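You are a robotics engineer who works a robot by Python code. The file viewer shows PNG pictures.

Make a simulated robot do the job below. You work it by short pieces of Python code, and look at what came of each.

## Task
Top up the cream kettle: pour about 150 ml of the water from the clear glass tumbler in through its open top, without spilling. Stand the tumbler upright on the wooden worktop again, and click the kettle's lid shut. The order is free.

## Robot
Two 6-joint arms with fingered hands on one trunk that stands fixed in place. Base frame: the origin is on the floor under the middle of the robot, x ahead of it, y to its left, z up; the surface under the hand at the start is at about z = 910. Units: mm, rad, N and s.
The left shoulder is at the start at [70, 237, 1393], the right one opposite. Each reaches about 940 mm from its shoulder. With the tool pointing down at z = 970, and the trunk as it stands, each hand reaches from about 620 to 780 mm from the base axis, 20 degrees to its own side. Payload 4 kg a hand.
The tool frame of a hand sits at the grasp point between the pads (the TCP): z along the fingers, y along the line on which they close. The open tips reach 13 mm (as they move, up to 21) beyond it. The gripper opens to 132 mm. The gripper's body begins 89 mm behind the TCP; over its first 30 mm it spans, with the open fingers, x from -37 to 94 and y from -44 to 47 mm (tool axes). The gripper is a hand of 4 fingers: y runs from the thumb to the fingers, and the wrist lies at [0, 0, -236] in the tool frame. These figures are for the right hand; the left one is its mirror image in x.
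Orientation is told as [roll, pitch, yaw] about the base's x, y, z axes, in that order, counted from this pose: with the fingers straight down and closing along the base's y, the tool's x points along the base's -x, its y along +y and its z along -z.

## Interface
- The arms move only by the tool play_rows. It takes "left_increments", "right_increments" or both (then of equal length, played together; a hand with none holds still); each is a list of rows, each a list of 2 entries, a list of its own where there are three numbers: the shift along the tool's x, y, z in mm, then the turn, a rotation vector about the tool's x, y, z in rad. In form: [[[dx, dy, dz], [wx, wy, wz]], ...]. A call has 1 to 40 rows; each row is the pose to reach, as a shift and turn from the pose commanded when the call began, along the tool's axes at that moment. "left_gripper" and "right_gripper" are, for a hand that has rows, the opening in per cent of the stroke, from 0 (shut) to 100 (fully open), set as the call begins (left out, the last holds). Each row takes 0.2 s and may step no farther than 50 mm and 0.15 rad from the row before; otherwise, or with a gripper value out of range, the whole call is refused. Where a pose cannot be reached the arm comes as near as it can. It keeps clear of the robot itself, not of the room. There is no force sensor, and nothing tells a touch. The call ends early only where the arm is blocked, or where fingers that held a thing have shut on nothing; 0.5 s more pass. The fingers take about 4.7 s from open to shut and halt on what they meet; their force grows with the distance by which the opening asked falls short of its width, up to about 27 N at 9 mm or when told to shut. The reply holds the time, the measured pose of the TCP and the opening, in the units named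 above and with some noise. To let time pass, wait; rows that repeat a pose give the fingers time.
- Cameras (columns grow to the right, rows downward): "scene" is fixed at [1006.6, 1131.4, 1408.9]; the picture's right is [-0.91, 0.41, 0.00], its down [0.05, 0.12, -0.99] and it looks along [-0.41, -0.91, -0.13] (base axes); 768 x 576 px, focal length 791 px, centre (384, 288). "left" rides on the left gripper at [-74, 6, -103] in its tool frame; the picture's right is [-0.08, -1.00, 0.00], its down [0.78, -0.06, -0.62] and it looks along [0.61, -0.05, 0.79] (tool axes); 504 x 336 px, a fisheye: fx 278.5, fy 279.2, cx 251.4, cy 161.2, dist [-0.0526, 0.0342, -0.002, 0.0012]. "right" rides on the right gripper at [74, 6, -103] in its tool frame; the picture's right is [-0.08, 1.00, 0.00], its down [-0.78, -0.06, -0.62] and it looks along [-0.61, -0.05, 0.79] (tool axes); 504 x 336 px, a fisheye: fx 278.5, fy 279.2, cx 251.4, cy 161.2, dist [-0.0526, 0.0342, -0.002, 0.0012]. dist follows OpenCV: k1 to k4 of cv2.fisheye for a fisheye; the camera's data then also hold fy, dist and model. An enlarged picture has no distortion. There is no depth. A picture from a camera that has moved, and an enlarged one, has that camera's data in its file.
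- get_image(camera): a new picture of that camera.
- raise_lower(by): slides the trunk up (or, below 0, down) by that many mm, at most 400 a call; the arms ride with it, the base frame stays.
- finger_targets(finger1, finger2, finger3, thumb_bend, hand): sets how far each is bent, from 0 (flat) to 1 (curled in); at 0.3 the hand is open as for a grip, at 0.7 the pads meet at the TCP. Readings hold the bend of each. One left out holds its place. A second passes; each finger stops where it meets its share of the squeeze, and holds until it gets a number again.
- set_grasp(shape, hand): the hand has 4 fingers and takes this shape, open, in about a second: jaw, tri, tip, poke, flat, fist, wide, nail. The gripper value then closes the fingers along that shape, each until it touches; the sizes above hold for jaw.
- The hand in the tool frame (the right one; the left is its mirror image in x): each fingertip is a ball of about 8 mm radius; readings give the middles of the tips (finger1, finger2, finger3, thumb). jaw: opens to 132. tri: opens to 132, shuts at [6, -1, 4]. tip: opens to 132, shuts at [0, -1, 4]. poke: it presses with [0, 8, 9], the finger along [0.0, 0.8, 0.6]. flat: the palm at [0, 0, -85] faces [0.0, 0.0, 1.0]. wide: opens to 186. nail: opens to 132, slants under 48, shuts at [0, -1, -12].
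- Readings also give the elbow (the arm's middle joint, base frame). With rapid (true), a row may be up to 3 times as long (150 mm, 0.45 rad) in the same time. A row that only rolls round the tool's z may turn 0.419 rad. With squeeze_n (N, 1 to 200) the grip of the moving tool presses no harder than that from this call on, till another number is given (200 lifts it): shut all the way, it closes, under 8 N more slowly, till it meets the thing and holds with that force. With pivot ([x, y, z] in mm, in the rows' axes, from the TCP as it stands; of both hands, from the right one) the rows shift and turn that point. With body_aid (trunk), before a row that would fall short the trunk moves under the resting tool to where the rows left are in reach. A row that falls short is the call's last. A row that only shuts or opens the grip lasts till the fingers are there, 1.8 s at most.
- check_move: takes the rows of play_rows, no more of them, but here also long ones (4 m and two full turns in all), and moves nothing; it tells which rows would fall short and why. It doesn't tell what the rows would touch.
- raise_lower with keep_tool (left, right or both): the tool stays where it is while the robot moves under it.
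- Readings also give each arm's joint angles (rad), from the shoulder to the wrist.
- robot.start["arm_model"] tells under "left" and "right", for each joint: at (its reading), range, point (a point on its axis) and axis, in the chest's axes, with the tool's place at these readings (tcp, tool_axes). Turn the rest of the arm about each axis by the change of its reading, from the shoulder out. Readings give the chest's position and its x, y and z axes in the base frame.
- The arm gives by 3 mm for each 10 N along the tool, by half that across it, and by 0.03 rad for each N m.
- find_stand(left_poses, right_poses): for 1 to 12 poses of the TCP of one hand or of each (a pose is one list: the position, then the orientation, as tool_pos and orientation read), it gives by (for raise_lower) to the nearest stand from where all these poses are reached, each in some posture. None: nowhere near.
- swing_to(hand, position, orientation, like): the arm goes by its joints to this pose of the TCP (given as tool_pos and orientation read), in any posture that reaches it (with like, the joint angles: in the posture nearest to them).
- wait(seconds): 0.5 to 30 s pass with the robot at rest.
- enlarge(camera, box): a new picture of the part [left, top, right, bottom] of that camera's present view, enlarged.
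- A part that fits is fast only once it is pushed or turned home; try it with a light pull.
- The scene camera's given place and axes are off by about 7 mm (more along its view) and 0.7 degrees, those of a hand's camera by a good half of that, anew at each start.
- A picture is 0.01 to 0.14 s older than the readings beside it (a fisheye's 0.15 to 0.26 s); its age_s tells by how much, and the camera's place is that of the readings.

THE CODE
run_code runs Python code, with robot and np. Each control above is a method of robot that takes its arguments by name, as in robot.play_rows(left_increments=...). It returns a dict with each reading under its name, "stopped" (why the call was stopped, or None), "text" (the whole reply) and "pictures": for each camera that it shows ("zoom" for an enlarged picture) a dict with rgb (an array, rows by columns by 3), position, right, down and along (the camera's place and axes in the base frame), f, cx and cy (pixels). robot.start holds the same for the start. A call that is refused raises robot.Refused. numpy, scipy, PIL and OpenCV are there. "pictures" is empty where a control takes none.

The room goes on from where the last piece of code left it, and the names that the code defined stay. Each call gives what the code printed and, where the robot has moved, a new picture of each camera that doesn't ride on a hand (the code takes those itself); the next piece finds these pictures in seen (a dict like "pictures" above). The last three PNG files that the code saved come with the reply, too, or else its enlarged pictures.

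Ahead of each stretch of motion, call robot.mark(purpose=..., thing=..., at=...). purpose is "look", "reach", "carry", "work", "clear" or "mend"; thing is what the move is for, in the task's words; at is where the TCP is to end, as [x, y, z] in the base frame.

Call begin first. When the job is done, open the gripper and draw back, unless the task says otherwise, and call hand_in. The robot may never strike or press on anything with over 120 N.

Request:
begin()

```text
The code runs in /workdir/runs/start0.
t: 0.0
left_tool_pos: [435.6, 369.5, 1269.9]
left_orientation: [-0.001, 0.0, 0.0]
left_opening: 131.9
left_shape: jaw
left_bend: [0.3, 0.3, 0.3, 0.3]
left_fingertips: [[-23.3, 73.2, 5.0], [-0.3, 73.7, 4.7], [23.8, 74.5, 4.8], [-0.4, -76.1, 4.5]]
left_joint angles: [-0.154, 2.475, 0.0, 2.093, -0.798, 1.025, -1.201]
left_elbow: [144.4, 459.8, 1663.9]
right_tool_pos: [425.6, -491.1, 1392.5]
right_orientation: [0.0, -0.001, 0.0]
right_opening: 132.0
right_shape: jaw
right_bend: [0.3, 0.3, 0.3, 0.3]
right_fingertips: [[23.1, 73.8, 5.0], [0.4, 73.8, 5.2], [-22.9, 73.5, 4.8], [-0.9, -75.3, 4.1]]
right_joint angles: [0.08, 2.251, 0.0, 1.751, -0.887, 1.538, 1.71]
right_elbow: [82.1, -514.5, 1620.9]
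trunk travel left (down, up): [-875.0, 65.0]
chest position: [0.2, 0.1, 1391.8]
chest axes: [[1.0, 0.0004, -0.0003], [-0.0004, 1.0, 0.0], [0.0003, 0.0, 1.0]]
at 0 s; pictures: scene
```

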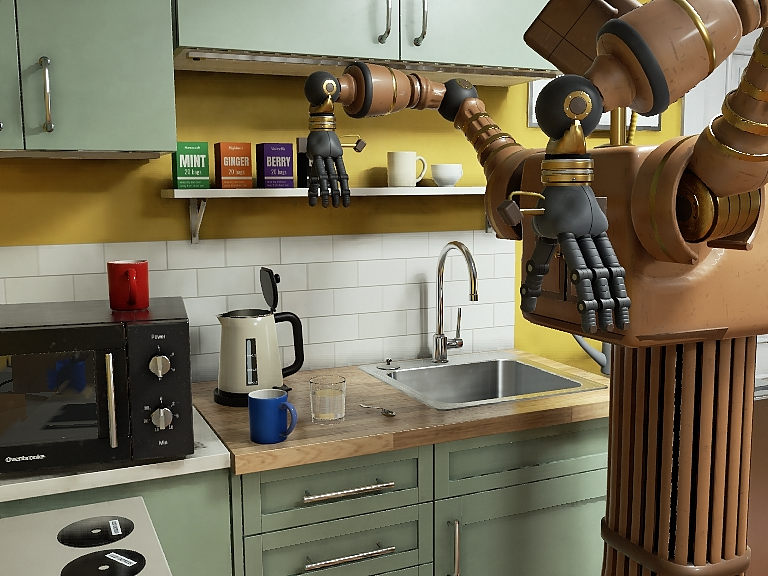

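```python
import json
from PIL import Image
print(robot.start.keys())
print(robot.start['arm_model'])
p=robot.start['pictures']['scene']
print({k:v for k,v in p.items() if k!='rgb'})
z=robot.enlarge(camera='scene',box=[190,250,430,460])
Image.fromarray(z['pictures']['zoom']['rgb']).save('z1.png')
print({k:v for k,v in z['pictures']['zoom'].items() if k!='rgb'})
for c in ['left','right']:
    r=robot.get_image(camera=c)
    print({k:v for k,v in r['pictures'][c].items() if k!='rgb'})
    Image.fromarray(r['pictures'][c]['rgb']).resize((1008,672),Image.LANCZOS).save(c+'.png')
```

```text
dict_keys(['stopped', 'text', 't', 'left_tool_pos', 'left_orientation', 'left_opening', 'left_shape', 'left_bend', 'left_fingertips', 'left_joint angles', 'left_elbow', 'right_tool_pos', 'right_orientation', 'right_opening', 'right_shape', 'right_bend', 'right_fingertips', 'right_joint angles', 'right_elbow', 'trunk travel left (down, up)', 'chest position', 'chest axes', 'pictures', 'arm_model'])
{'left': {'at': [-0.15429, 2.47418, 0.0, 2.09248, -0.79796, 1.02381, -1.20148], 'range': [[-1.15192, 2.96706], [-0.40143, 2.56563], [0.0, 0.0], [0.03491, 2.51327], [-2.86234, 2.86234], [-2.00713, 2.00713], [-3.00197, 3.00197]], 'point': [[69.6, 163.8, 0.3], [69.6, 236.8, 0.3], [82.6, 303.3, 83.7], [143.7, 458.6, 273.6], [249.4, 441.6, 235.5], [434.5, 370.0, 114.7], [434.5, 370.0, 59.7]], 'axis': [[0.0, -1.0, 0.0], [0.9882, 0.0, -0.1534], [0.0, 0.0, 0.0], [-0.0949, 0.7854, -0.6116], [-0.7967, 0.3085, 0.5198], [0.3611, 0.9325, 0.0], [-0.0004, 0.0001, 1.0]], 'slides': [False, False, False, False, False, False, False], 'tcp': [434.6, 370.0, -121.6], 'tool_axes': [[-1.0, 0.0001, -0.0004], [0.0001, 1.0, -0.0001], [0.0004, -0.0001, -1.0]]}, 'right': {'at': [0.08011, 2.25095, 0.0, 1.75039, -0.88715, 1.53746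, 1.70972], 'range': [[-1.15192, 2.96706], [-0.40143, 2.56563], [0.0, 0.0], [0.03491, 2.51327], [-2.86234, 2.86234], [-2.00713, 2.00713], [-3.00197, 3.00197]], 'point': [[69.6, -163.7, 0.3], [69.6, -236.7, 0.3], [64.2, -320.3, 67.7], [82.7, -515.3, 227.5], [194.9, -524.1, 243.6], [424.8, -491.8, 236.0], [424.8, -491.8, 181.0]], 'axis': [[0.0, -1.0, 0.0], [-0.9968, 0.0, -0.0803], [0.0, 0.0, 0.0], [-0.0624, 0.629, 0.7749], [0.9898, 0.1389, -0.033], [-0.1389, 0.9903, 0.0], [0.0004, 0.0001, -1.0]], 'slides': [False, False, False, False, False, False, False], 'tcp': [424.9, -491.8, -0.4], 'tool_axes': [[-1.0, -0.0005, -0.0004], [-0.0005, 1.0, 0.0001], [0.0004, 0.0001, -1.0]]}}
{'position': array([1006.6, 1131.4, 1408.9]), 'right': array([-0.9127,  0.4086,  0.    ]), 'down': array([ 0.0528,  0.118 , -0.9916]), 'along': array([-0.4052, -0.9051, -0.1293]), 'f': 791.3, 'cx': 384.0, 'cy': 288.0, 'age_s': 0.055}
{'position': array([1006.6, 1131.4, 1408.9]), 'right': array([-0.9127,  0.4086,  0.    ]), 'down': array([ 0.0528,  0.118 , -0.9916]), 'along': array([-0.4052, -0.9051, -0.1293]), 'f': 2170.4, 'cx': 587.0, 'cy': 104.2, 'age_s': 0.055}
{'position': array([ 509.2,  376.2, 1373.7]), 'right': array([ 7.620e-02, -9.971e-01, -5.000e-04]), 'down': array([-0.7854, -0.0604,  0.616 ]), 'along': array([-0.6142, -0.0466, -0.7877]), 'f': 278.5, 'cx': 251.4, 'cy': 161.2, 'fy': 279.2, 'dist': array([-0.0526,  0.0342, -0.002 ,  0.0012]), 'model': 'fisheye', 'age_s': 0.196}
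{'position': array([ 351.4, -485.4, 1494.9]), 'right': array([7.660e-02, 9.971e-01, 6.000e-04]), 'down': array([ 0.7857, -0.0608,  0.6155]), 'along': array([ 0.6137, -0.0467, -0.7881]), 'f': 278.5, 'cx': 251.4, 'cy': 161.2, 'fy': 279.2, 'dist': array([-0.0526,  0.0342, -0.002 ,  0.0012]), 'model': 'fisheye', 'age_s': 0.218}
at 0 s; pictures: z1.png, left.png, right.png
```

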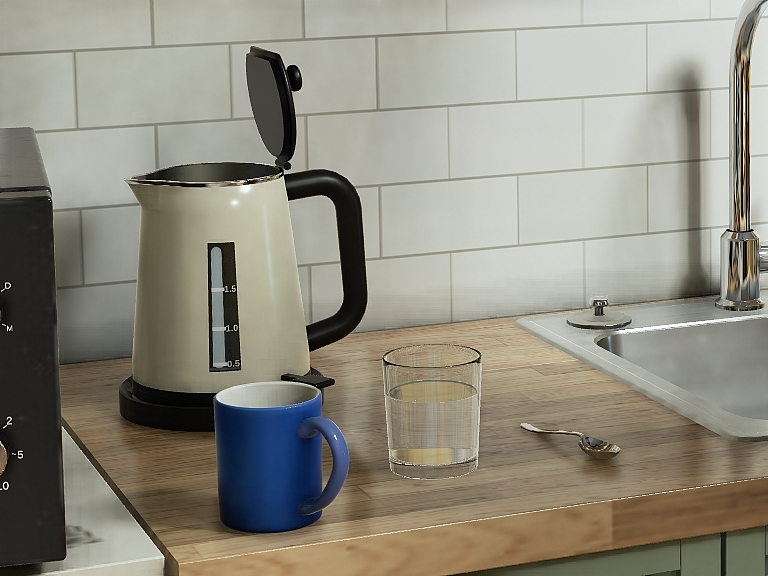

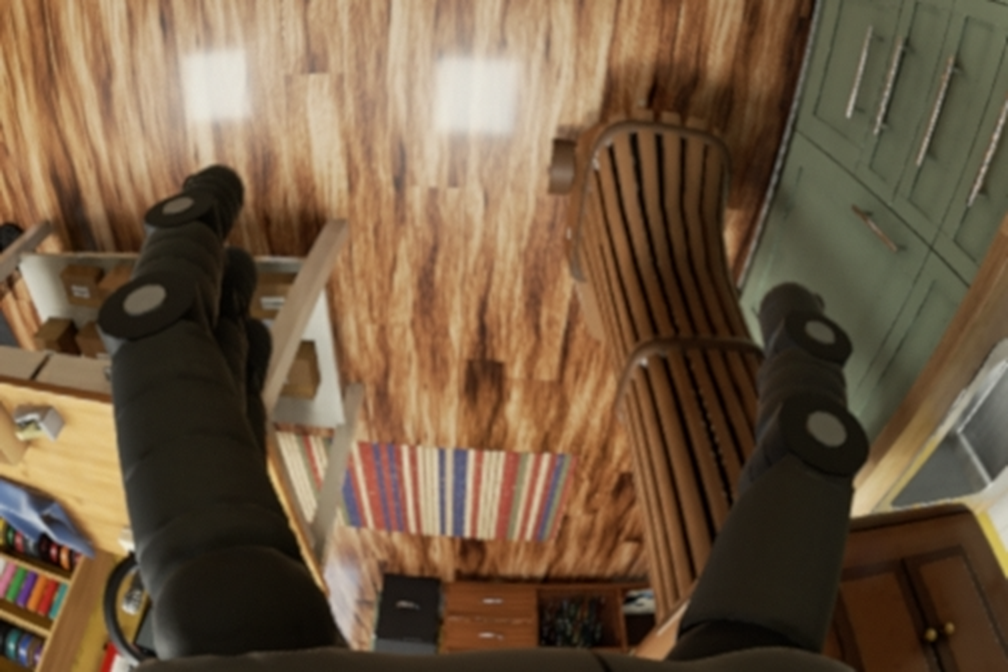

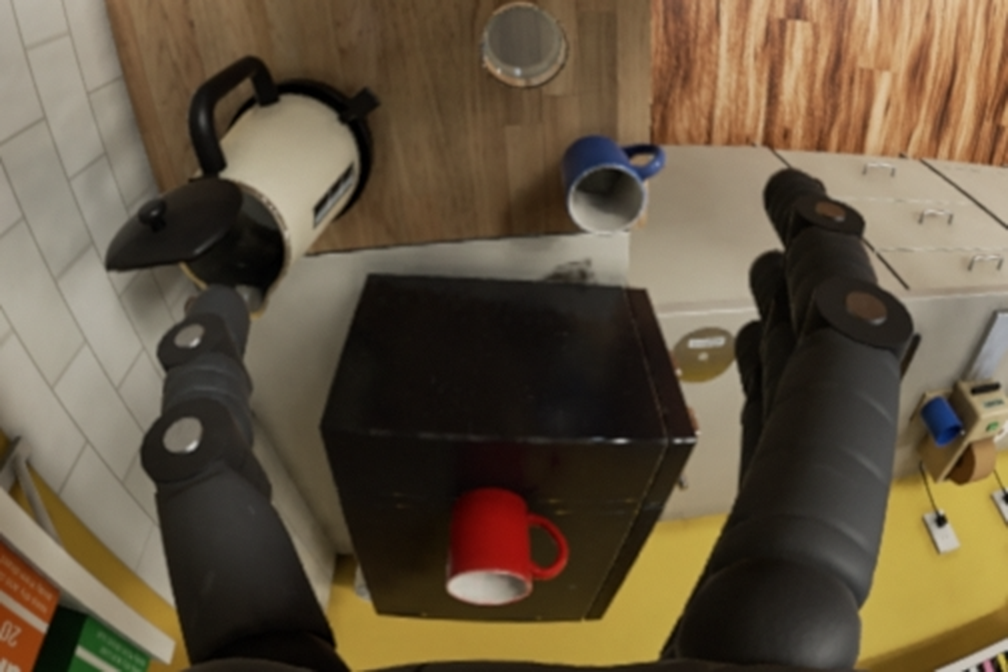

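```python
import cv2
from scipy.spatial.transform import Rotation as Rot
def ray(p,u,v):
    if p.get('model')=='fisheye':
        K=np.array([[p['f'],0,p['cx']],[0,p['fy'],p['cy']],[0,0,1]])
        q=cv2.fisheye.undistortPoints(np.array([[[u,v]]],float),K,np.array(p['dist']))[0,0]
    else:
        q=[(u-p['cx'])/p['f'],(v-p['cy'])/p.get('fy',p['f'])]
    d=np.array(p['right'])*q[0]+np.array(p['down'])*q[1]+np.array(p['along'])
    return np.array(p['position'],float),d/np.linalg.norm(d)
def onz(p,u,v,z):
    o,d=ray(p,u,v); return o+d*(z-o[2])/d[2]
def proj(p,X):
    X=np.atleast_2d(X)-p['position']
    c=np.stack([X@p['right'],X@p['down'],X@p['along']],1)
    if p.get('model')=='fisheye':
        r=np.hypot(c[:,0],c[:,1]); th=np.arctan2(r,c[:,2]); k=p['dist']
        td=th*(1+k[0]*th**2+k[1]*th**4+k[2]*th**6+k[3]*th**8)
        return np.stack([p['cx']+p['f']*td*c[:,0]/r,p['cy']+p['fy']*td*c[:,1]/r],1)
    return np.stack([p['cx']+p['f']*c[:,0]/c[:,2],p['cy']+p.get('fy',p['f'])*c[:,1]/c[:,2]],1)
def tri(*obs):
    A=np.zeros((3,3));b=np.zeros(3);rs=[]
    for p,u,v in obs:
        o,d=ray(p,u,v);M=np.eye(3)-np.outer(d,d);A+=M;b+=M@o;rs.append((o,M))
    X=np.linalg.solve(A,b)
    return X,[round(float(np.linalg.norm(M@(X-o))),1) for o,M in rs]
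def zoom(cam,box,name):
    z=robot.enlarge(camera=cam,box=box)['pictures']['zoom']
    Image.fromarray(z['rgb']).save(name+'.png'); return z
def meta(p): return {k:v for k,v in p.items() if k!='rgb'}
np.set_printoptions(precision=3,suppress=True,linewidth=150)
S0=robot.start['pictures']['scene']
R0=robot.get_image(camera='right')['pictures']['right']
sg=zoom('scene',[288,360,368,435],'sg')
rg=zoom('right',[222,0,302,60],'rg')
rk=zoom('right',[40,10,210,170],'rk')
for p in (sg,rg,rk): print(meta(p),p['rgb'].shape)
```

```text
{'position': array([1006.6, 1131.4, 1408.9]), 'right': array([-0.913,  0.409,  0.   ]), 'down': array([ 0.053,  0.118, -0.992]), 'along': array([-0.405, -0.905, -0.129]), 'f': 6077.0, 'cx': 814.1, 'cy': -553.0, 'age_s': 0.055} (576, 768, 3)
{'position': array([ 351.4, -485.4, 1494.9]), 'right': array([0.077, 0.997, 0.001]), 'down': array([ 0.786, -0.061,  0.616]), 'along': array([ 0.614, -0.047, -0.788]), 'f': 1508.9, 'cx': 183.8, 'cy': 1048.3, 'age_s': 0.218} (504, 504, 3)
{'position': array([ 351.4, -485.4, 1494.9]), 'right': array([0.077, 0.997, 0.001]), 'down': array([ 0.786, -0.061,  0.616]), 'along': array([ 0.614, -0.047, -0.788]), 'f': 507.8, 'cx': 579.9, 'cy': 448.4, 'age_s': 0.218} (504, 504, 3)
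at 0 s; pictures: sg.png, rg.png, rk.png
```

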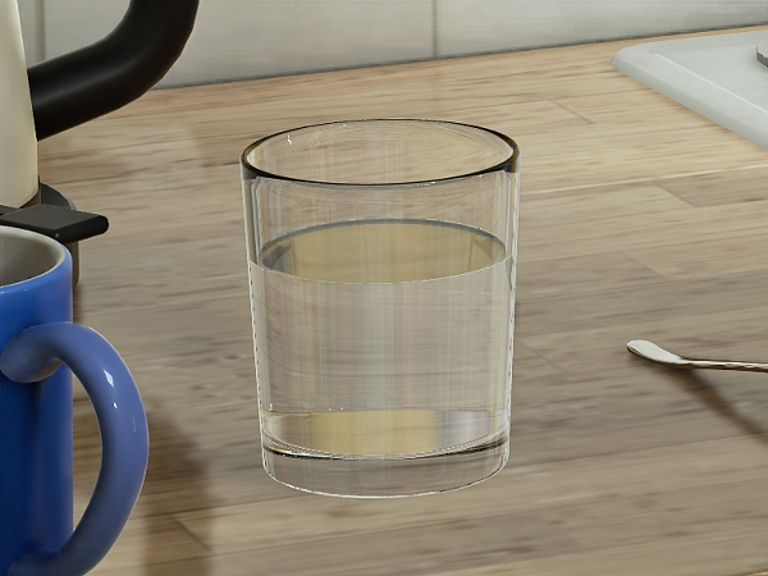

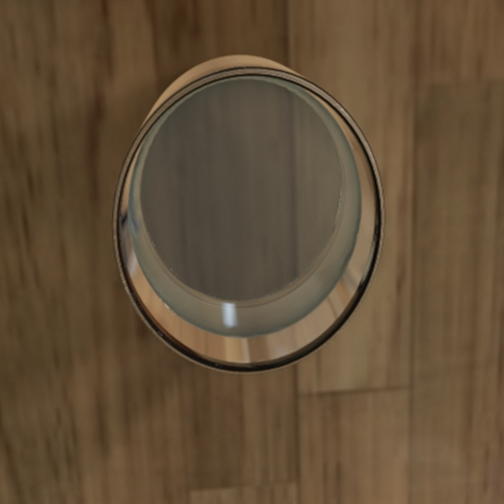

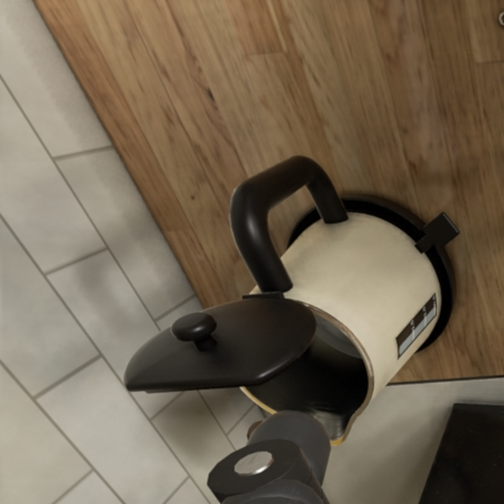

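```python
sk=zoom('scene',[205,258,315,340],'sk')
sk2=zoom('scene',[200,320,320,415],'sk2')
rk2=zoom('right',[45,70,155,170],'rk2')
for p in (sk,sk2,rk2): print(meta(p),p['rgb'].shape)
print('glass rim',tri((sg,380,151),(rg,248,220)))
print('glass base front',onz(sg,385,498,910), onz(sg,263,462,910), onz(sg,509,455,910))
```

```text
{'position': array([1006.6, 1131.4, 1408.9]), 'right': array([-0.913,  0.409,  0.   ]), 'down': array([ 0.053,  0.118, -0.992]), 'along': array([-0.405, -0.905, -0.129]), 'f': 5524.5, 'cx': 1249.7, 'cy': 211.2, 'age_s': 0.055} (576, 768, 3)
{'position': array([1006.6, 1131.4, 1408.9]), 'right': array([-0.913,  0.409,  0.   ]), 'down': array([ 0.053,  0.118, -0.992]), 'along': array([-0.405, -0.905, -0.129]), 'f': 4797.6, 'cx': 1135.8, 'cy': -194.0, 'age_s': 0.055} (576, 768, 3)
{'position': array([ 351.4, -485.4, 1494.9]), 'right': array([0.077, 0.997, 0.001]), 'down': array([ 0.786, -0.061,  0.616]), 'along': array([ 0.614, -0.047, -0.788]), 'f': 798.7, 'cx': 793.7, 'cy': 411.0, 'age_s': 0.218} (504, 504, 3)
glass rim (array([ 430.819, -470.427,  985.229]), [4.9, 4.9])
glass base front [ 456.569 -383.811  910.   ] [ 476.08 -429.05  910.  ] [ 411.171 -407.258  910.   ]
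at 0 s; pictures: sk.png, sk2.png, rk2.png
```

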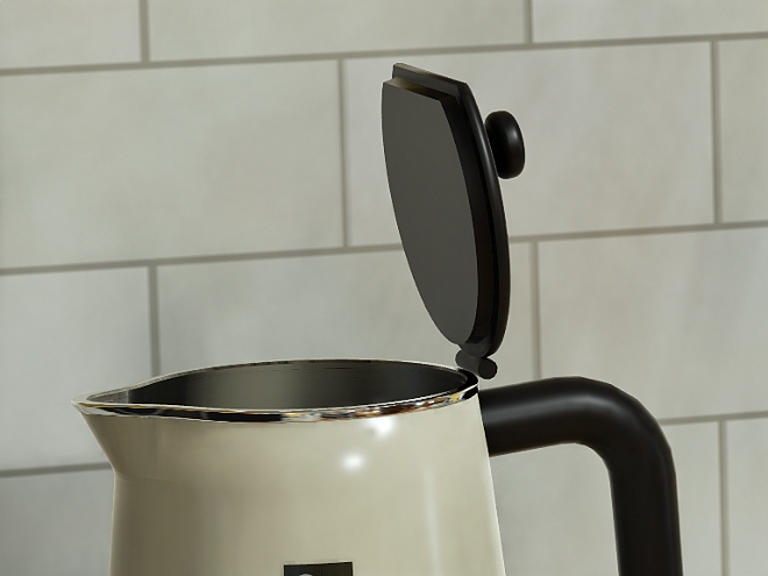

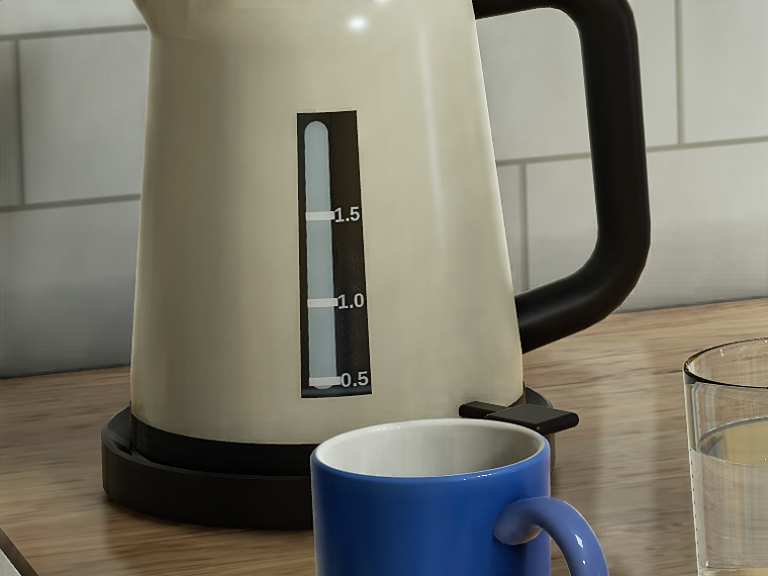

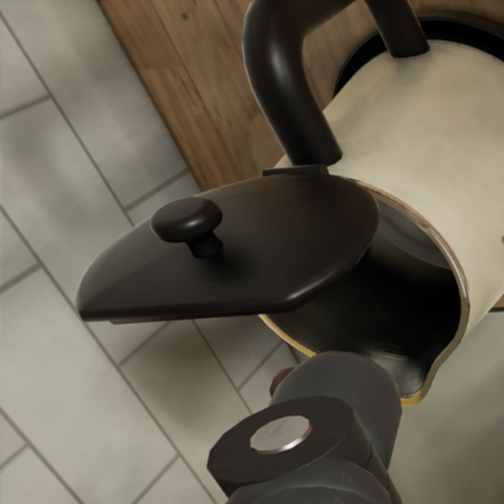

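```python
sm=zoom('scene',[170,380,330,490],'sm')
rm=zoom('right',[265,55,365,155],'rm')
rr=zoom('right',[150,125,360,325],'rr')
for n,a,b in [('knob',(504,145),(186,221)),('lidnear',(466,83),(291,304)),('lidfar',(396,64),(80,312)),('hinge',(487,369),(326,171)),('spout',(72,402),(412,402))]:
    print(n,tri((sk,*a),(rk2,*b)))
```

```text
knob (array([ 464.325, -740.053, 1185.718]), [9.0, 9.0])
lidnear (array([ 490.526, -693.851, 1213.701]), [8.9, 8.9])
lidfar (array([ 489.679, -782.292, 1211.656]), [8.0, 8.0])
hinge (array([ 476.006, -724.039, 1107.827]), [7.8, 7.8])
spout (array([ 618.831, -734.666, 1106.246]), [8.7, 8.7])
at 0 s; pictures: sm.png, rm.png, rr.png
```

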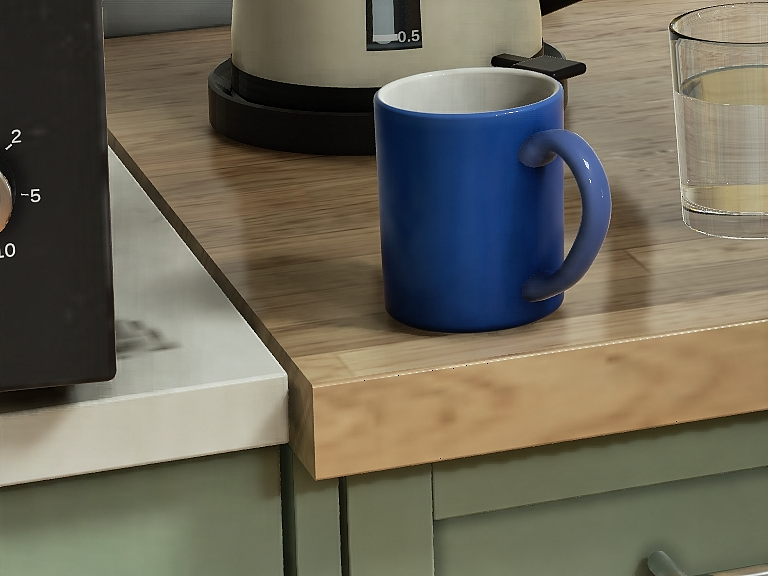

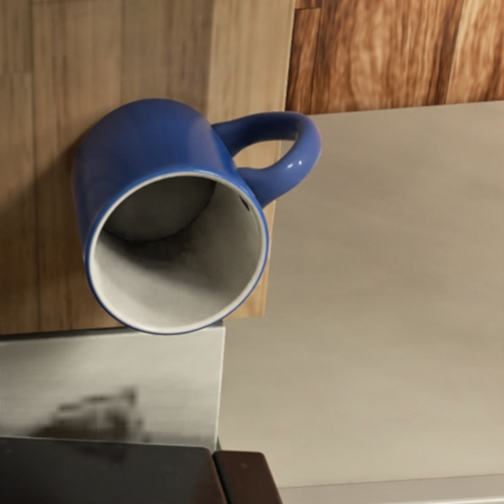

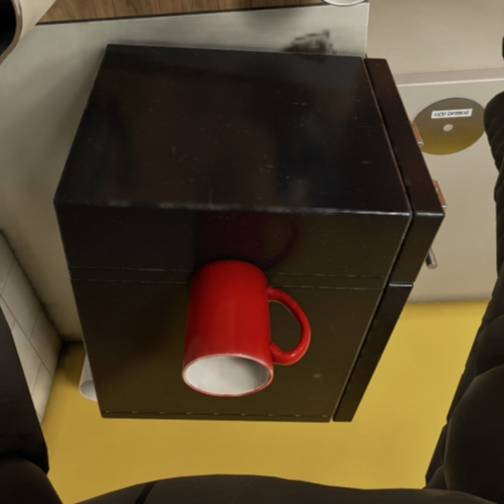

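```python
sr=zoom('scene',[80,245,220,350],'sr')
st=zoom('scene',[340,220,620,430],'st')
ss=zoom('scene',[150,20,560,260],'ss')
```

```text
at 0 s; pictures: sr.png, st.png, ss.png
```

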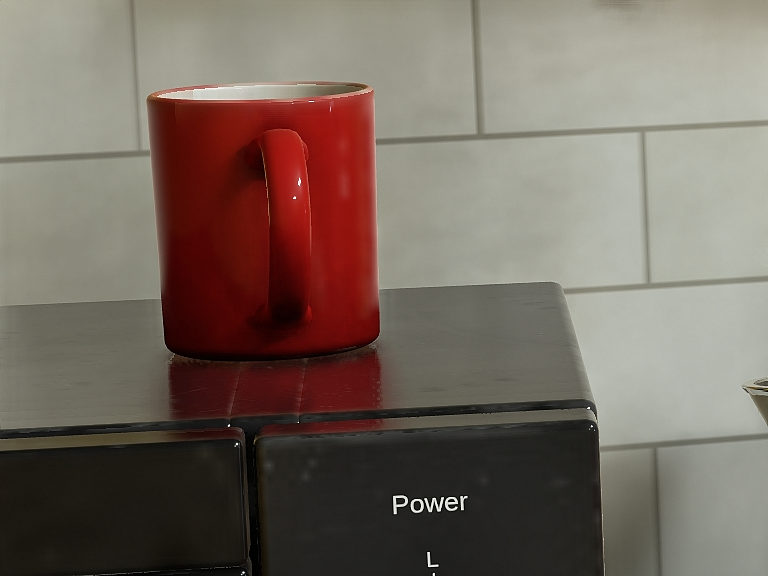

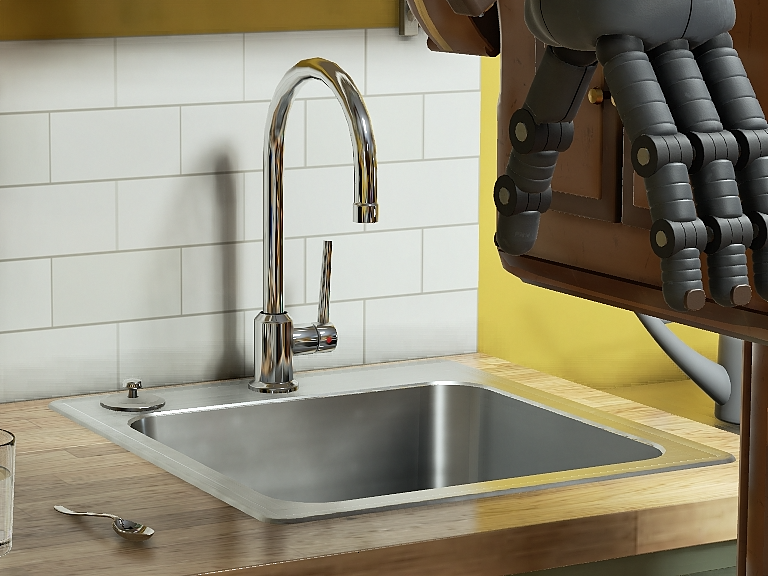

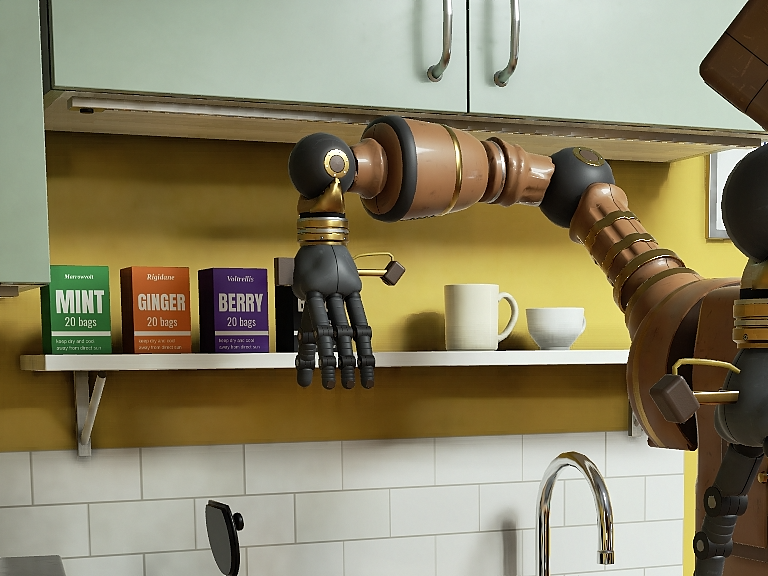

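```python
R0m=np.diag([-1.,1,-1])
def rpy2R(o): return Rot.from_euler('xyz',o).as_matrix()@R0m
def R2rpy(R): return Rot.from_matrix(R@R0m.T).as_euler('xyz')
def pose(r,h='right'): return np.array(r[h+'_tool_pos'],float),rpy2R(r[h+'_orientation'])
def tips(r,h='right'):
    p,R=pose(r,h); return p+np.array(r[h+'_fingertips'])@R.T
def over(p,pts,name,col=(255,0,0),rad=2,scale=1):
    im=np.ascontiguousarray(p['rgb']).copy()
    if scale!=1: im=cv2.resize(im,None,fx=scale,fy=scale,interpolation=cv2.INTER_CUBIC)
    for u,v in proj(p,pts):
        if np.isfinite(u) and abs(u)<1e4 and abs(v)<1e4: cv2.circle(im,(int(round(u*scale)),int(round(v*scale))),rad,col,-1)
    Image.fromarray(im).save(name+'.png')
shr=zoom('scene',[290,150,380,215],'shr')
shl=zoom('scene',[500,235,650,345],'shl')
over(shr,tips(robot.start),'shr'); over(shl,tips(robot.start,'left'),'shl')
print(proj(shr,tips(robot.start)),proj(shl,tips(robot.start,'left')))
print(shr['f']*8/np.linalg.norm(tips(robot.start)[1]-S0['position']),shl['f']*8/np.linalg.norm(tips(robot.start,'left')[1]-S0['position']))
shw=zoom('scene',[285,55,385,130],'shw')
p,R=pose(robot.start); over(shw,[p+R@[0,0,-236]],'shw'); print(proj(shw,p+R@[0,0,-236]))
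```

```text
[[468.676 396.515]
 [381.515 397.744]
 [290.584 396.481]
 [177.    386.726]] [[430.672 431.041]
 [518.704 422.749]
 [609.841 416.307]
 [122.864 330.869]]
32.65135462345957 35.791405698433294
[[279.915 194.035]]
at 0 s; pictures: shr.png, shl.png, shw.png
```

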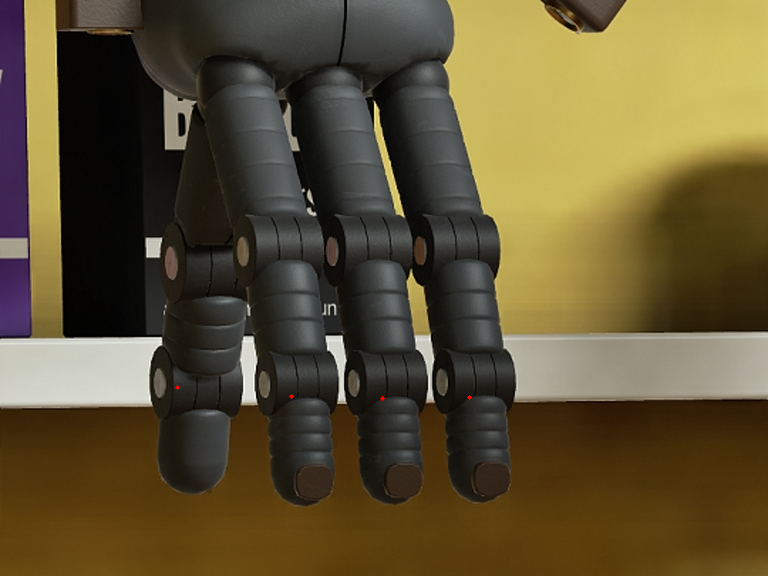

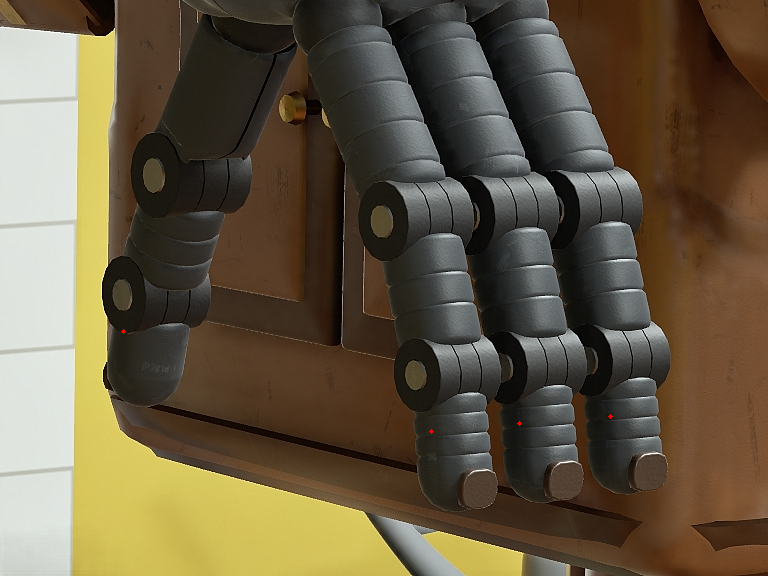

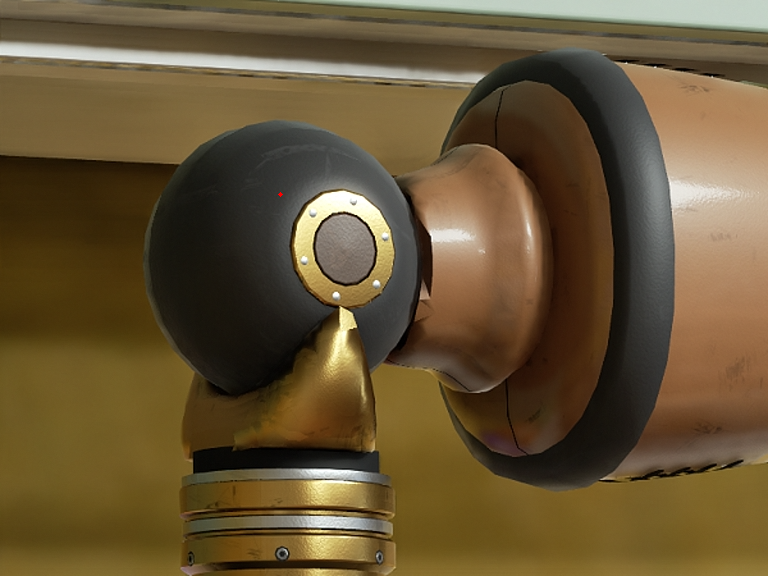

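```python
from scipy.optimize import least_squares
slw=zoom('scene',[520,65,620,150],'slw')
def corr(p,x):
    q=dict(p); R=Rot.from_rotvec(x[3:6]).as_matrix()
    q['position']=np.array(p['position'])+x[:3]
    M=np.stack([p['right'],p['down'],p['along']],1); U,_,Vt=np.linalg.svd(M); M=R@U@Vt
    q['right'],q['down'],q['along']=M.T
    return q
tr=tips(robot.start);tl=tips(robot.start,'left')
pr,Rr=pose(robot.start);pl,Rl=pose(robot.start,'left')
known=[(shr,(479,472),tr[0]),(shr,(392,473),tr[1]),(shr,(302,473),tr[2]),(shr,(193,460),tr[3]),
(shl,(456,476),tl[0]),(shl,(543,467),tl[1]),(shl,(628,458),tl[2]),(shl,(146,368),tl[3]),(shw,(283,258),pr+Rr@[0,0,-236])]
shared={'knob':((sk,504,145),(rk2,186,221)),'lidnear':((sk,466,83),(rk2,291,304)),'lidfar':((sk,398,63),(rk2,80,310)),
'hinge':((sk,487,369),(rk2,326,171)),'spout':((sk,72,402),(rk2,412,402)),'wcorner':((sm,313,386),(rm,265,317)),'white':((sm,288,376),(rm,225,327)),
'mug':((sm,468,92),(rm,177,252)),'red':((sr,260,91),(rr,227,374)),'mwf':((sr,595,418),(rr,443,213)),'mwb':((sr,558,283),(rr,56,203)),'glass':((sg,380,151),(rg,248,222))}
def res(x):
    r=[x[:3]/7,x[3:6]/0.012,x[6:9]/3,x[9:12]/0.006]
    for p,uv,X in known:
        o,d=ray(corr(p,x[:6]),*uv); r.append(np.cross(X-o,d)/1.0)
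    for n,(a,b) in shared.items():
        o1,d1=ray(corr(a[0],x[:6]),*a[1:]);o2,d2=ray(corr(b[0],x[6:]),*b[1:])
        nn=np.cross(d1,d2);r.append([(o1-o2)@nn/np.linalg.norm(nn)/1.5])
    return np.concatenate(r)
sol=least_squares(res,np.zeros(12),x_scale=[1]*3+[.001]*3+[1]*3+[.001]*3);xs=sol.x[:6];xr=sol.x[6:]
print(sol.x, sol.cost); print(res(sol.x))
for n,(a,b) in shared.items(): print(n,tri((corr(a[0],xs),*a[1:]),(corr(b[0],xr),*b[1:])))
over(corr(slw,xs),[pl+Rl@[0,0,-236]],'slw')
```

```text
[ 0.246 -4.521  3.89  -0.011 -0.006  0.001 -1.392  0.755  2.451  0.002  0.001  0.003] 11.21717312697079
[ 0.035 -0.646  0.556 -0.915 -0.459  0.042 -0.464  0.252  0.817  0.416  0.148  0.539  0.685 -0.278  0.598  0.425 -0.169  0.541  0.495 -0.184  0.3
 -0.179  0.077 -1.096  0.342 -0.193 -0.37   0.381 -0.293 -0.119  0.039 -0.293  1.196 -1.027  0.876 -0.98  -0.873  0.324  0.078 -1.241 -0.896  1.398
 -0.065  1.07  -0.951 -0.953  0.47   0.817  0.875 -1.053  0.693]
knob (array([ 464.82 , -730.073, 1204.334]), [0.9, 0.9])
lidnear (array([ 490.125, -686.252, 1231.   ]), [0.7, 0.7])
lidfar (array([ 489.119, -770.915, 1229.666]), [1.0, 1.0])
hinge (array([ 476.534, -715.411, 1127.616]), [0.0, 0.0])
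spout (array([ 617.57 , -728.124, 1123.992]), [0.8, 0.8])
wcorner (array([ 673.482, -331.42 ,  912.565]), [0.7, 0.7])
white (array([ 678.759, -352.153,  911.129]), [0.7, 0.7])
mug (array([ 587.426, -397.508, 1007.125]), [0.4, 0.4])
red (array([ 831.622, -532.574, 1276.378]), [0.6, 0.6])
mwf (array([ 750.606, -330.829, 1178.518]), [0.7, 0.7])
mwb (array([ 704.336, -672.723, 1181.923]), [0.8, 0.8])
glass (array([ 431.776, -470.635, 1004.6  ]), [0.5, 0.5])
at 0 s; pictures: slw.png
```

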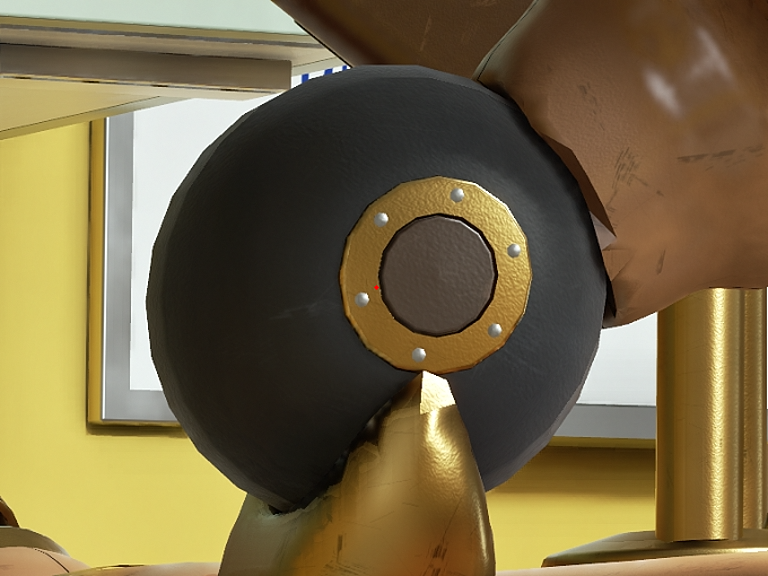

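```python
known.append((slw,(380,298),pl+Rl@[0,0,-236]))
sol=least_squares(res,sol.x,x_scale=[1]*3+[.001]*3+[1]*3+[.001]*3);xs=sol.x[:6];xr=sol.x[6:]
print(sol.x, sol.cost)
P={}
for n,(a,b) in shared.items():
    P[n],e=tri((corr(a[0],xs),*a[1:]),(corr(b[0],xr),*b[1:])); print(n,P[n],e)
def circ(c,r,n=72):
    t=np.linspace(0,2*np.pi,n,endpoint=False); return np.stack([c[0]+r*np.cos(t),c[1]+r*np.sin(t),np.full(n,c[2])],1)
def cd(p,uv,c,r):
    q=proj(p,circ(c,r,720)); d=np.linalg.norm(q-uv,axis=1); i=d.argmin()
    t=q[(i+1)%720]-q[i-1]; t/=np.linalg.norm(t); e=np.array(uv)-q[i]; return t[0]*e[1]-t[1]*e[0]
sgc=corr(sg,xs);rgc=corr(rg,xr)
obs=[(sgc,u) for u in [(240,157),(520,151),(380,118),(385,186)]]+[(rgc,u) for u in [(113,225),(384,215),(245,67),(250,373)]]
s=least_squares(lambda x:[cd(p,u,x[:3],x[3]) for p,u in obs],[431,-470,1004,40],diff_step=1e-4);print(s.x,s.fun); G=s.x
for nm,pts in [('base',[(263,466),(385,498),(509,458)]),('water',[(254,255),(385,283),(508,248)]),('floor',[(268,428),(385,459),(505,420)])]:
    s=least_squares(lambda x:[cd(sgc,u,[G[0],G[1],x[0]],x[1]) for u in pts],[950,36],diff_step=1e-4);print(nm,s.x,s.fun)
skc=corr(sk,xs);rk2c=corr(rk2,xr);rkc=corr(rk,xr)
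obs=[(skc,u) for u in [(478,381),(300,359),(400,361),(200,367),(300,411),(400,403),(200,409)]]+[(rk2c,u) for u in [(470,305),(440,233),(400,201),(360,180),(260,316),(290,343)]]
s=least_squares(lambda x:[cd(p,u,x[:3],x[3]) for p,u in obs],[540,-728,1122,60],diff_step=1e-4);print(s.x,s.fun); KR=s.x
over(skc,circ(KR[:3],KR[3]),'a',rad=1);over(rk2c,circ(KR[:3],KR[3]),'b',rad=1,scale=2)
Image.fromarray(sg['rgb'][90:520,210:550]).resize((1020,1290),Image.BICUBIC).save('c.png')
```

```text
[ 4.162 -2.601  4.933 -0.01  -0.005 -0.001 -1.655  0.859  2.367  0.003  0.001  0.002] 11.91545292832021
knob [ 464.381 -730.072 1203.69 ] [0.9, 0.9]
lidnear [ 489.796 -686.285 1230.404] [0.7, 0.7]
lidfar [ 488.673 -771.012 1229.007] [1.0, 1.0]
hinge [ 476.103 -715.348 1126.86 ] [0.1, 0.1]
spout [ 617.352 -728.271 1123.122] [0.8, 0.8]
wcorner [ 673.851 -330.862  911.636] [0.7, 0.7]
white [ 679.107 -351.632  910.179] [0.7, 0.7]
mug [ 587.582 -397.066 1006.337] [0.4, 0.4]
red [ 832.201 -532.851 1275.768] [0.6, 0.6]
mwf [ 751.293 -330.555 1177.95 ] [0.7, 0.7]
mwb [ 704.385 -672.98  1181.123] [0.8, 0.8]
glass [ 431.552 -470.129 1003.848] [0.5, 0.5]
[ 432.492 -469.794 1003.93    39.62 ] [-0.442  2.138  1.427  1.108 -0.376 -1.271 -1.185  0.858]
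base [912.852  35.217] [-1.759  0.085  1.748]
water [-5194781.076 19977908.067] [ 10.602 -21.293  10.683]
floor [923.738  33.942] [-2.944  0.033  2.93 ]
[ 537.194 -729.469 1123.922   59.98 ] [-0.764  0.026 -1.057  0.321  0.042 -0.358 -0.342 -0.513  1.188 -0.505  1.106  0.154  0.147]
at 0 s; pictures: a.png, b.png, c.png
```

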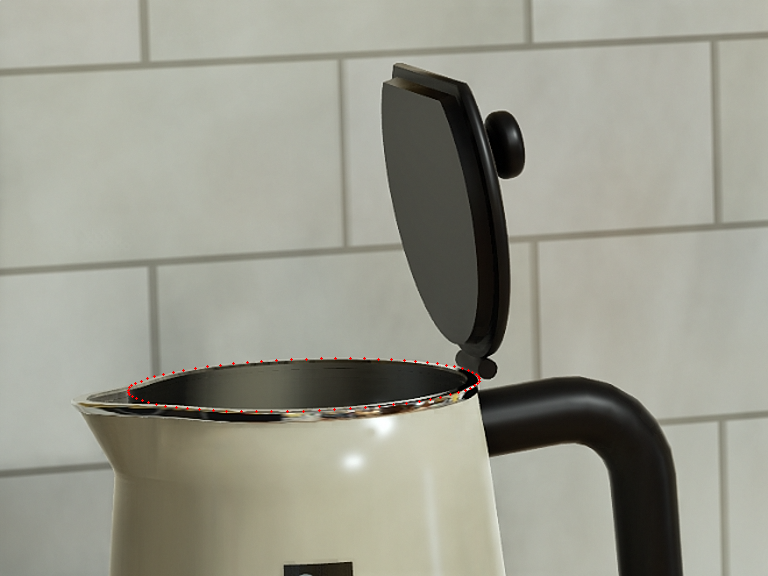

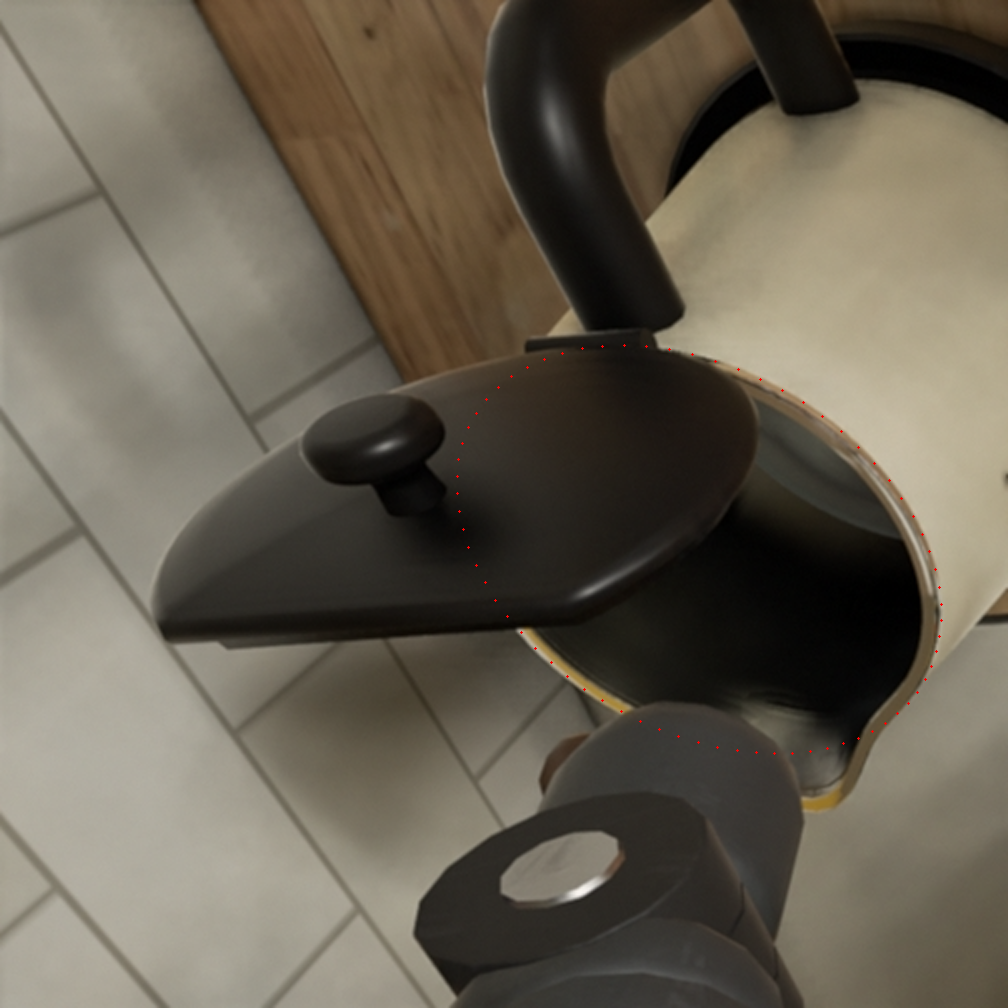

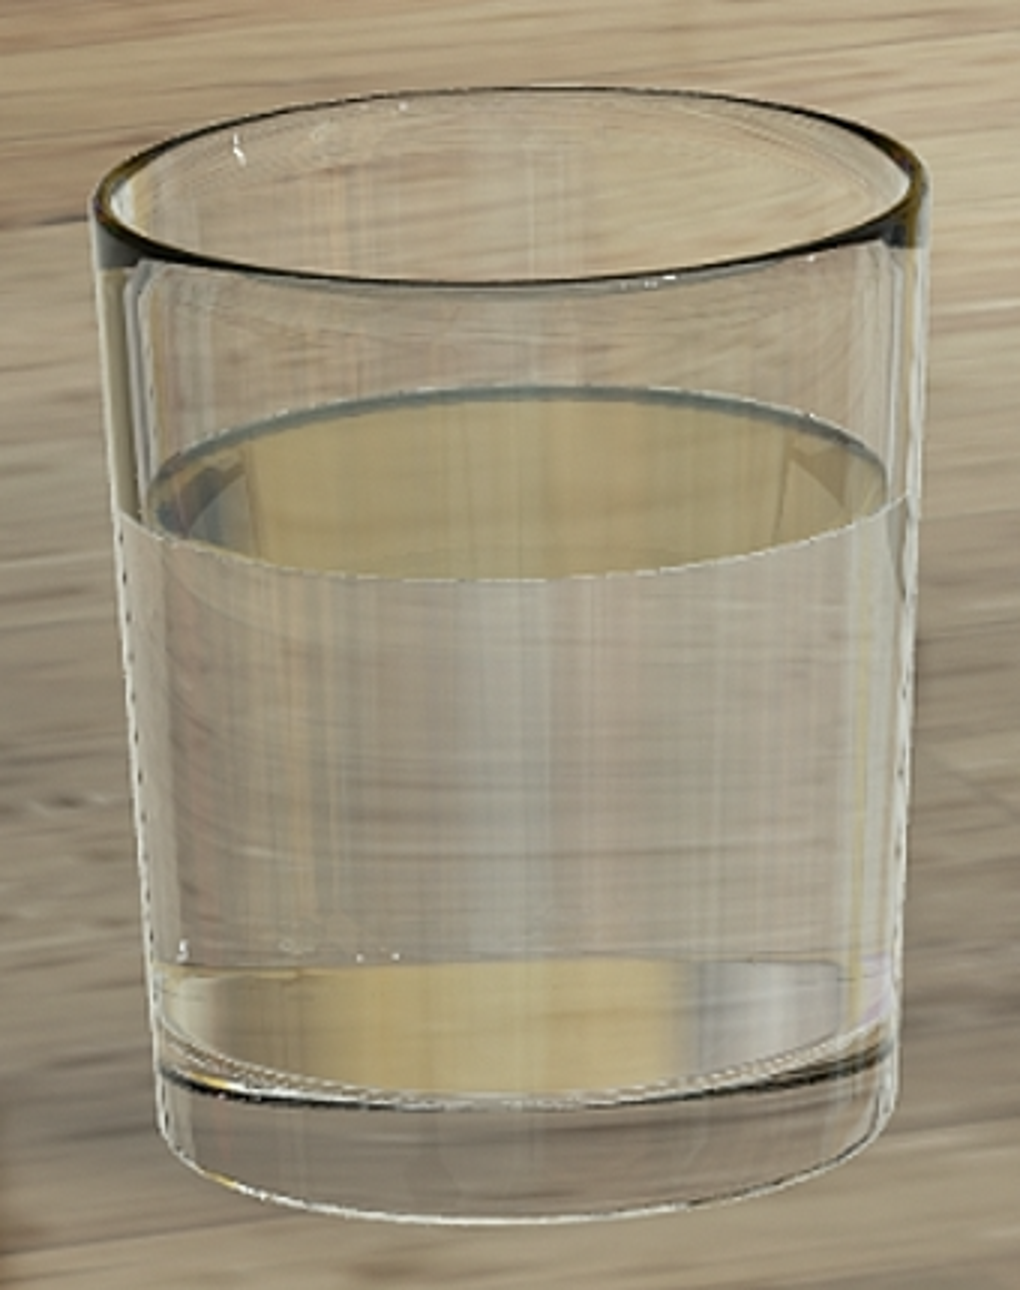

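```python
def zfront(p,u,v,c,r,back=False):
    o,d=ray(p,u,v); a=d[:2]@d[:2]; b=2*d[:2]@(o[:2]-c[:2]); cc=(o[:2]-c[:2])@(o[:2]-c[:2])-r*r
    t=(-b+(1 if back else -1)*np.sqrt(b*b-4*a*cc))/2/a; return (o+t*d)[2]
print('rim',zfront(sgc,385,184.5,G,38.6),zfront(sgc,380,119.5,G,38.6,True))
print('water',zfront(sgc,385,283,G,36.2),zfront(sgc,385,283,G,37.5),zfront(sgc,380,219,G,36.2,True))
print('floor',zfront(sgc,385,459,G,33.5),zfront(sgc,385,455,G,33.5))
print('base',zfront(sgc,385,498.5,G,34.5))
im=rg['rgb'][50:390,90:410]
Image.fromarray(im).resize((1280,1360),Image.BICUBIC).save('c.png')
for u in [113,121,376,384]: print(u,onz(rgc,u,220,1003))
def vol(th,r0,r1,H,n=400):
    # water kept at tilt th
    z=(np.arange(n)+.5)/n*H; r=r0+(r1-r0)*z/H
    x0=r1-(H-z)/np.tan(th); q=np.clip(x0/r,-1,1)
    return (r*r*(np.arccos(q)-q*np.sqrt(1-q*q))).sum()*H/n/1000
def vlev(h,r0,r1,H):
    r=r0+(r1-r0)*h/H; return np.pi*h*(r0*r0+r0*r+r*r)/3000
for r0,r1,H,h in [(33.6,37.3,80,50.5)]:
    V=vlev(h,r0,r1,H);print(V)
    for a in range(30,90,3): print(a,round(vol(np.radians(a),r0,r1,H),1),round(V-vol(np.radians(a),r0,r1,H),1))
```

```text
rim 1003.7894007494527 1004.148588536284
water 975.0215432314551 975.3645492332522 975.0896282876574
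floor 923.5982377866379 924.7548730027505
base 912.4671539029035
113 [ 427.768 -509.055 1003.   ]
121 [ 427.942 -506.736 1003.   ]
376 [ 433.512 -432.754 1003.   ]
384 [ 433.687 -430.432 1003.   ]
191.84888503412833
30 225.7 -33.8
33 214.9 -23.0
36 203.4 -11.6
39 191.2 0.6
42 178.1 13.8
45 163.8 28.0
48 148.2 43.7
51 131.4 60.5
54 114.8 77.1
57 98.9 93.0
60 84.0 107.9
63 70.1 121.8
66 57.2 134.6
69 45.4 146.4
72 34.7 157.2
75 25.0 166.8
78 16.5 175.3
81 9.3 182.6
84 3.6 188.3
87 0.1 191.7
at 0 s; pictures: c.png
```

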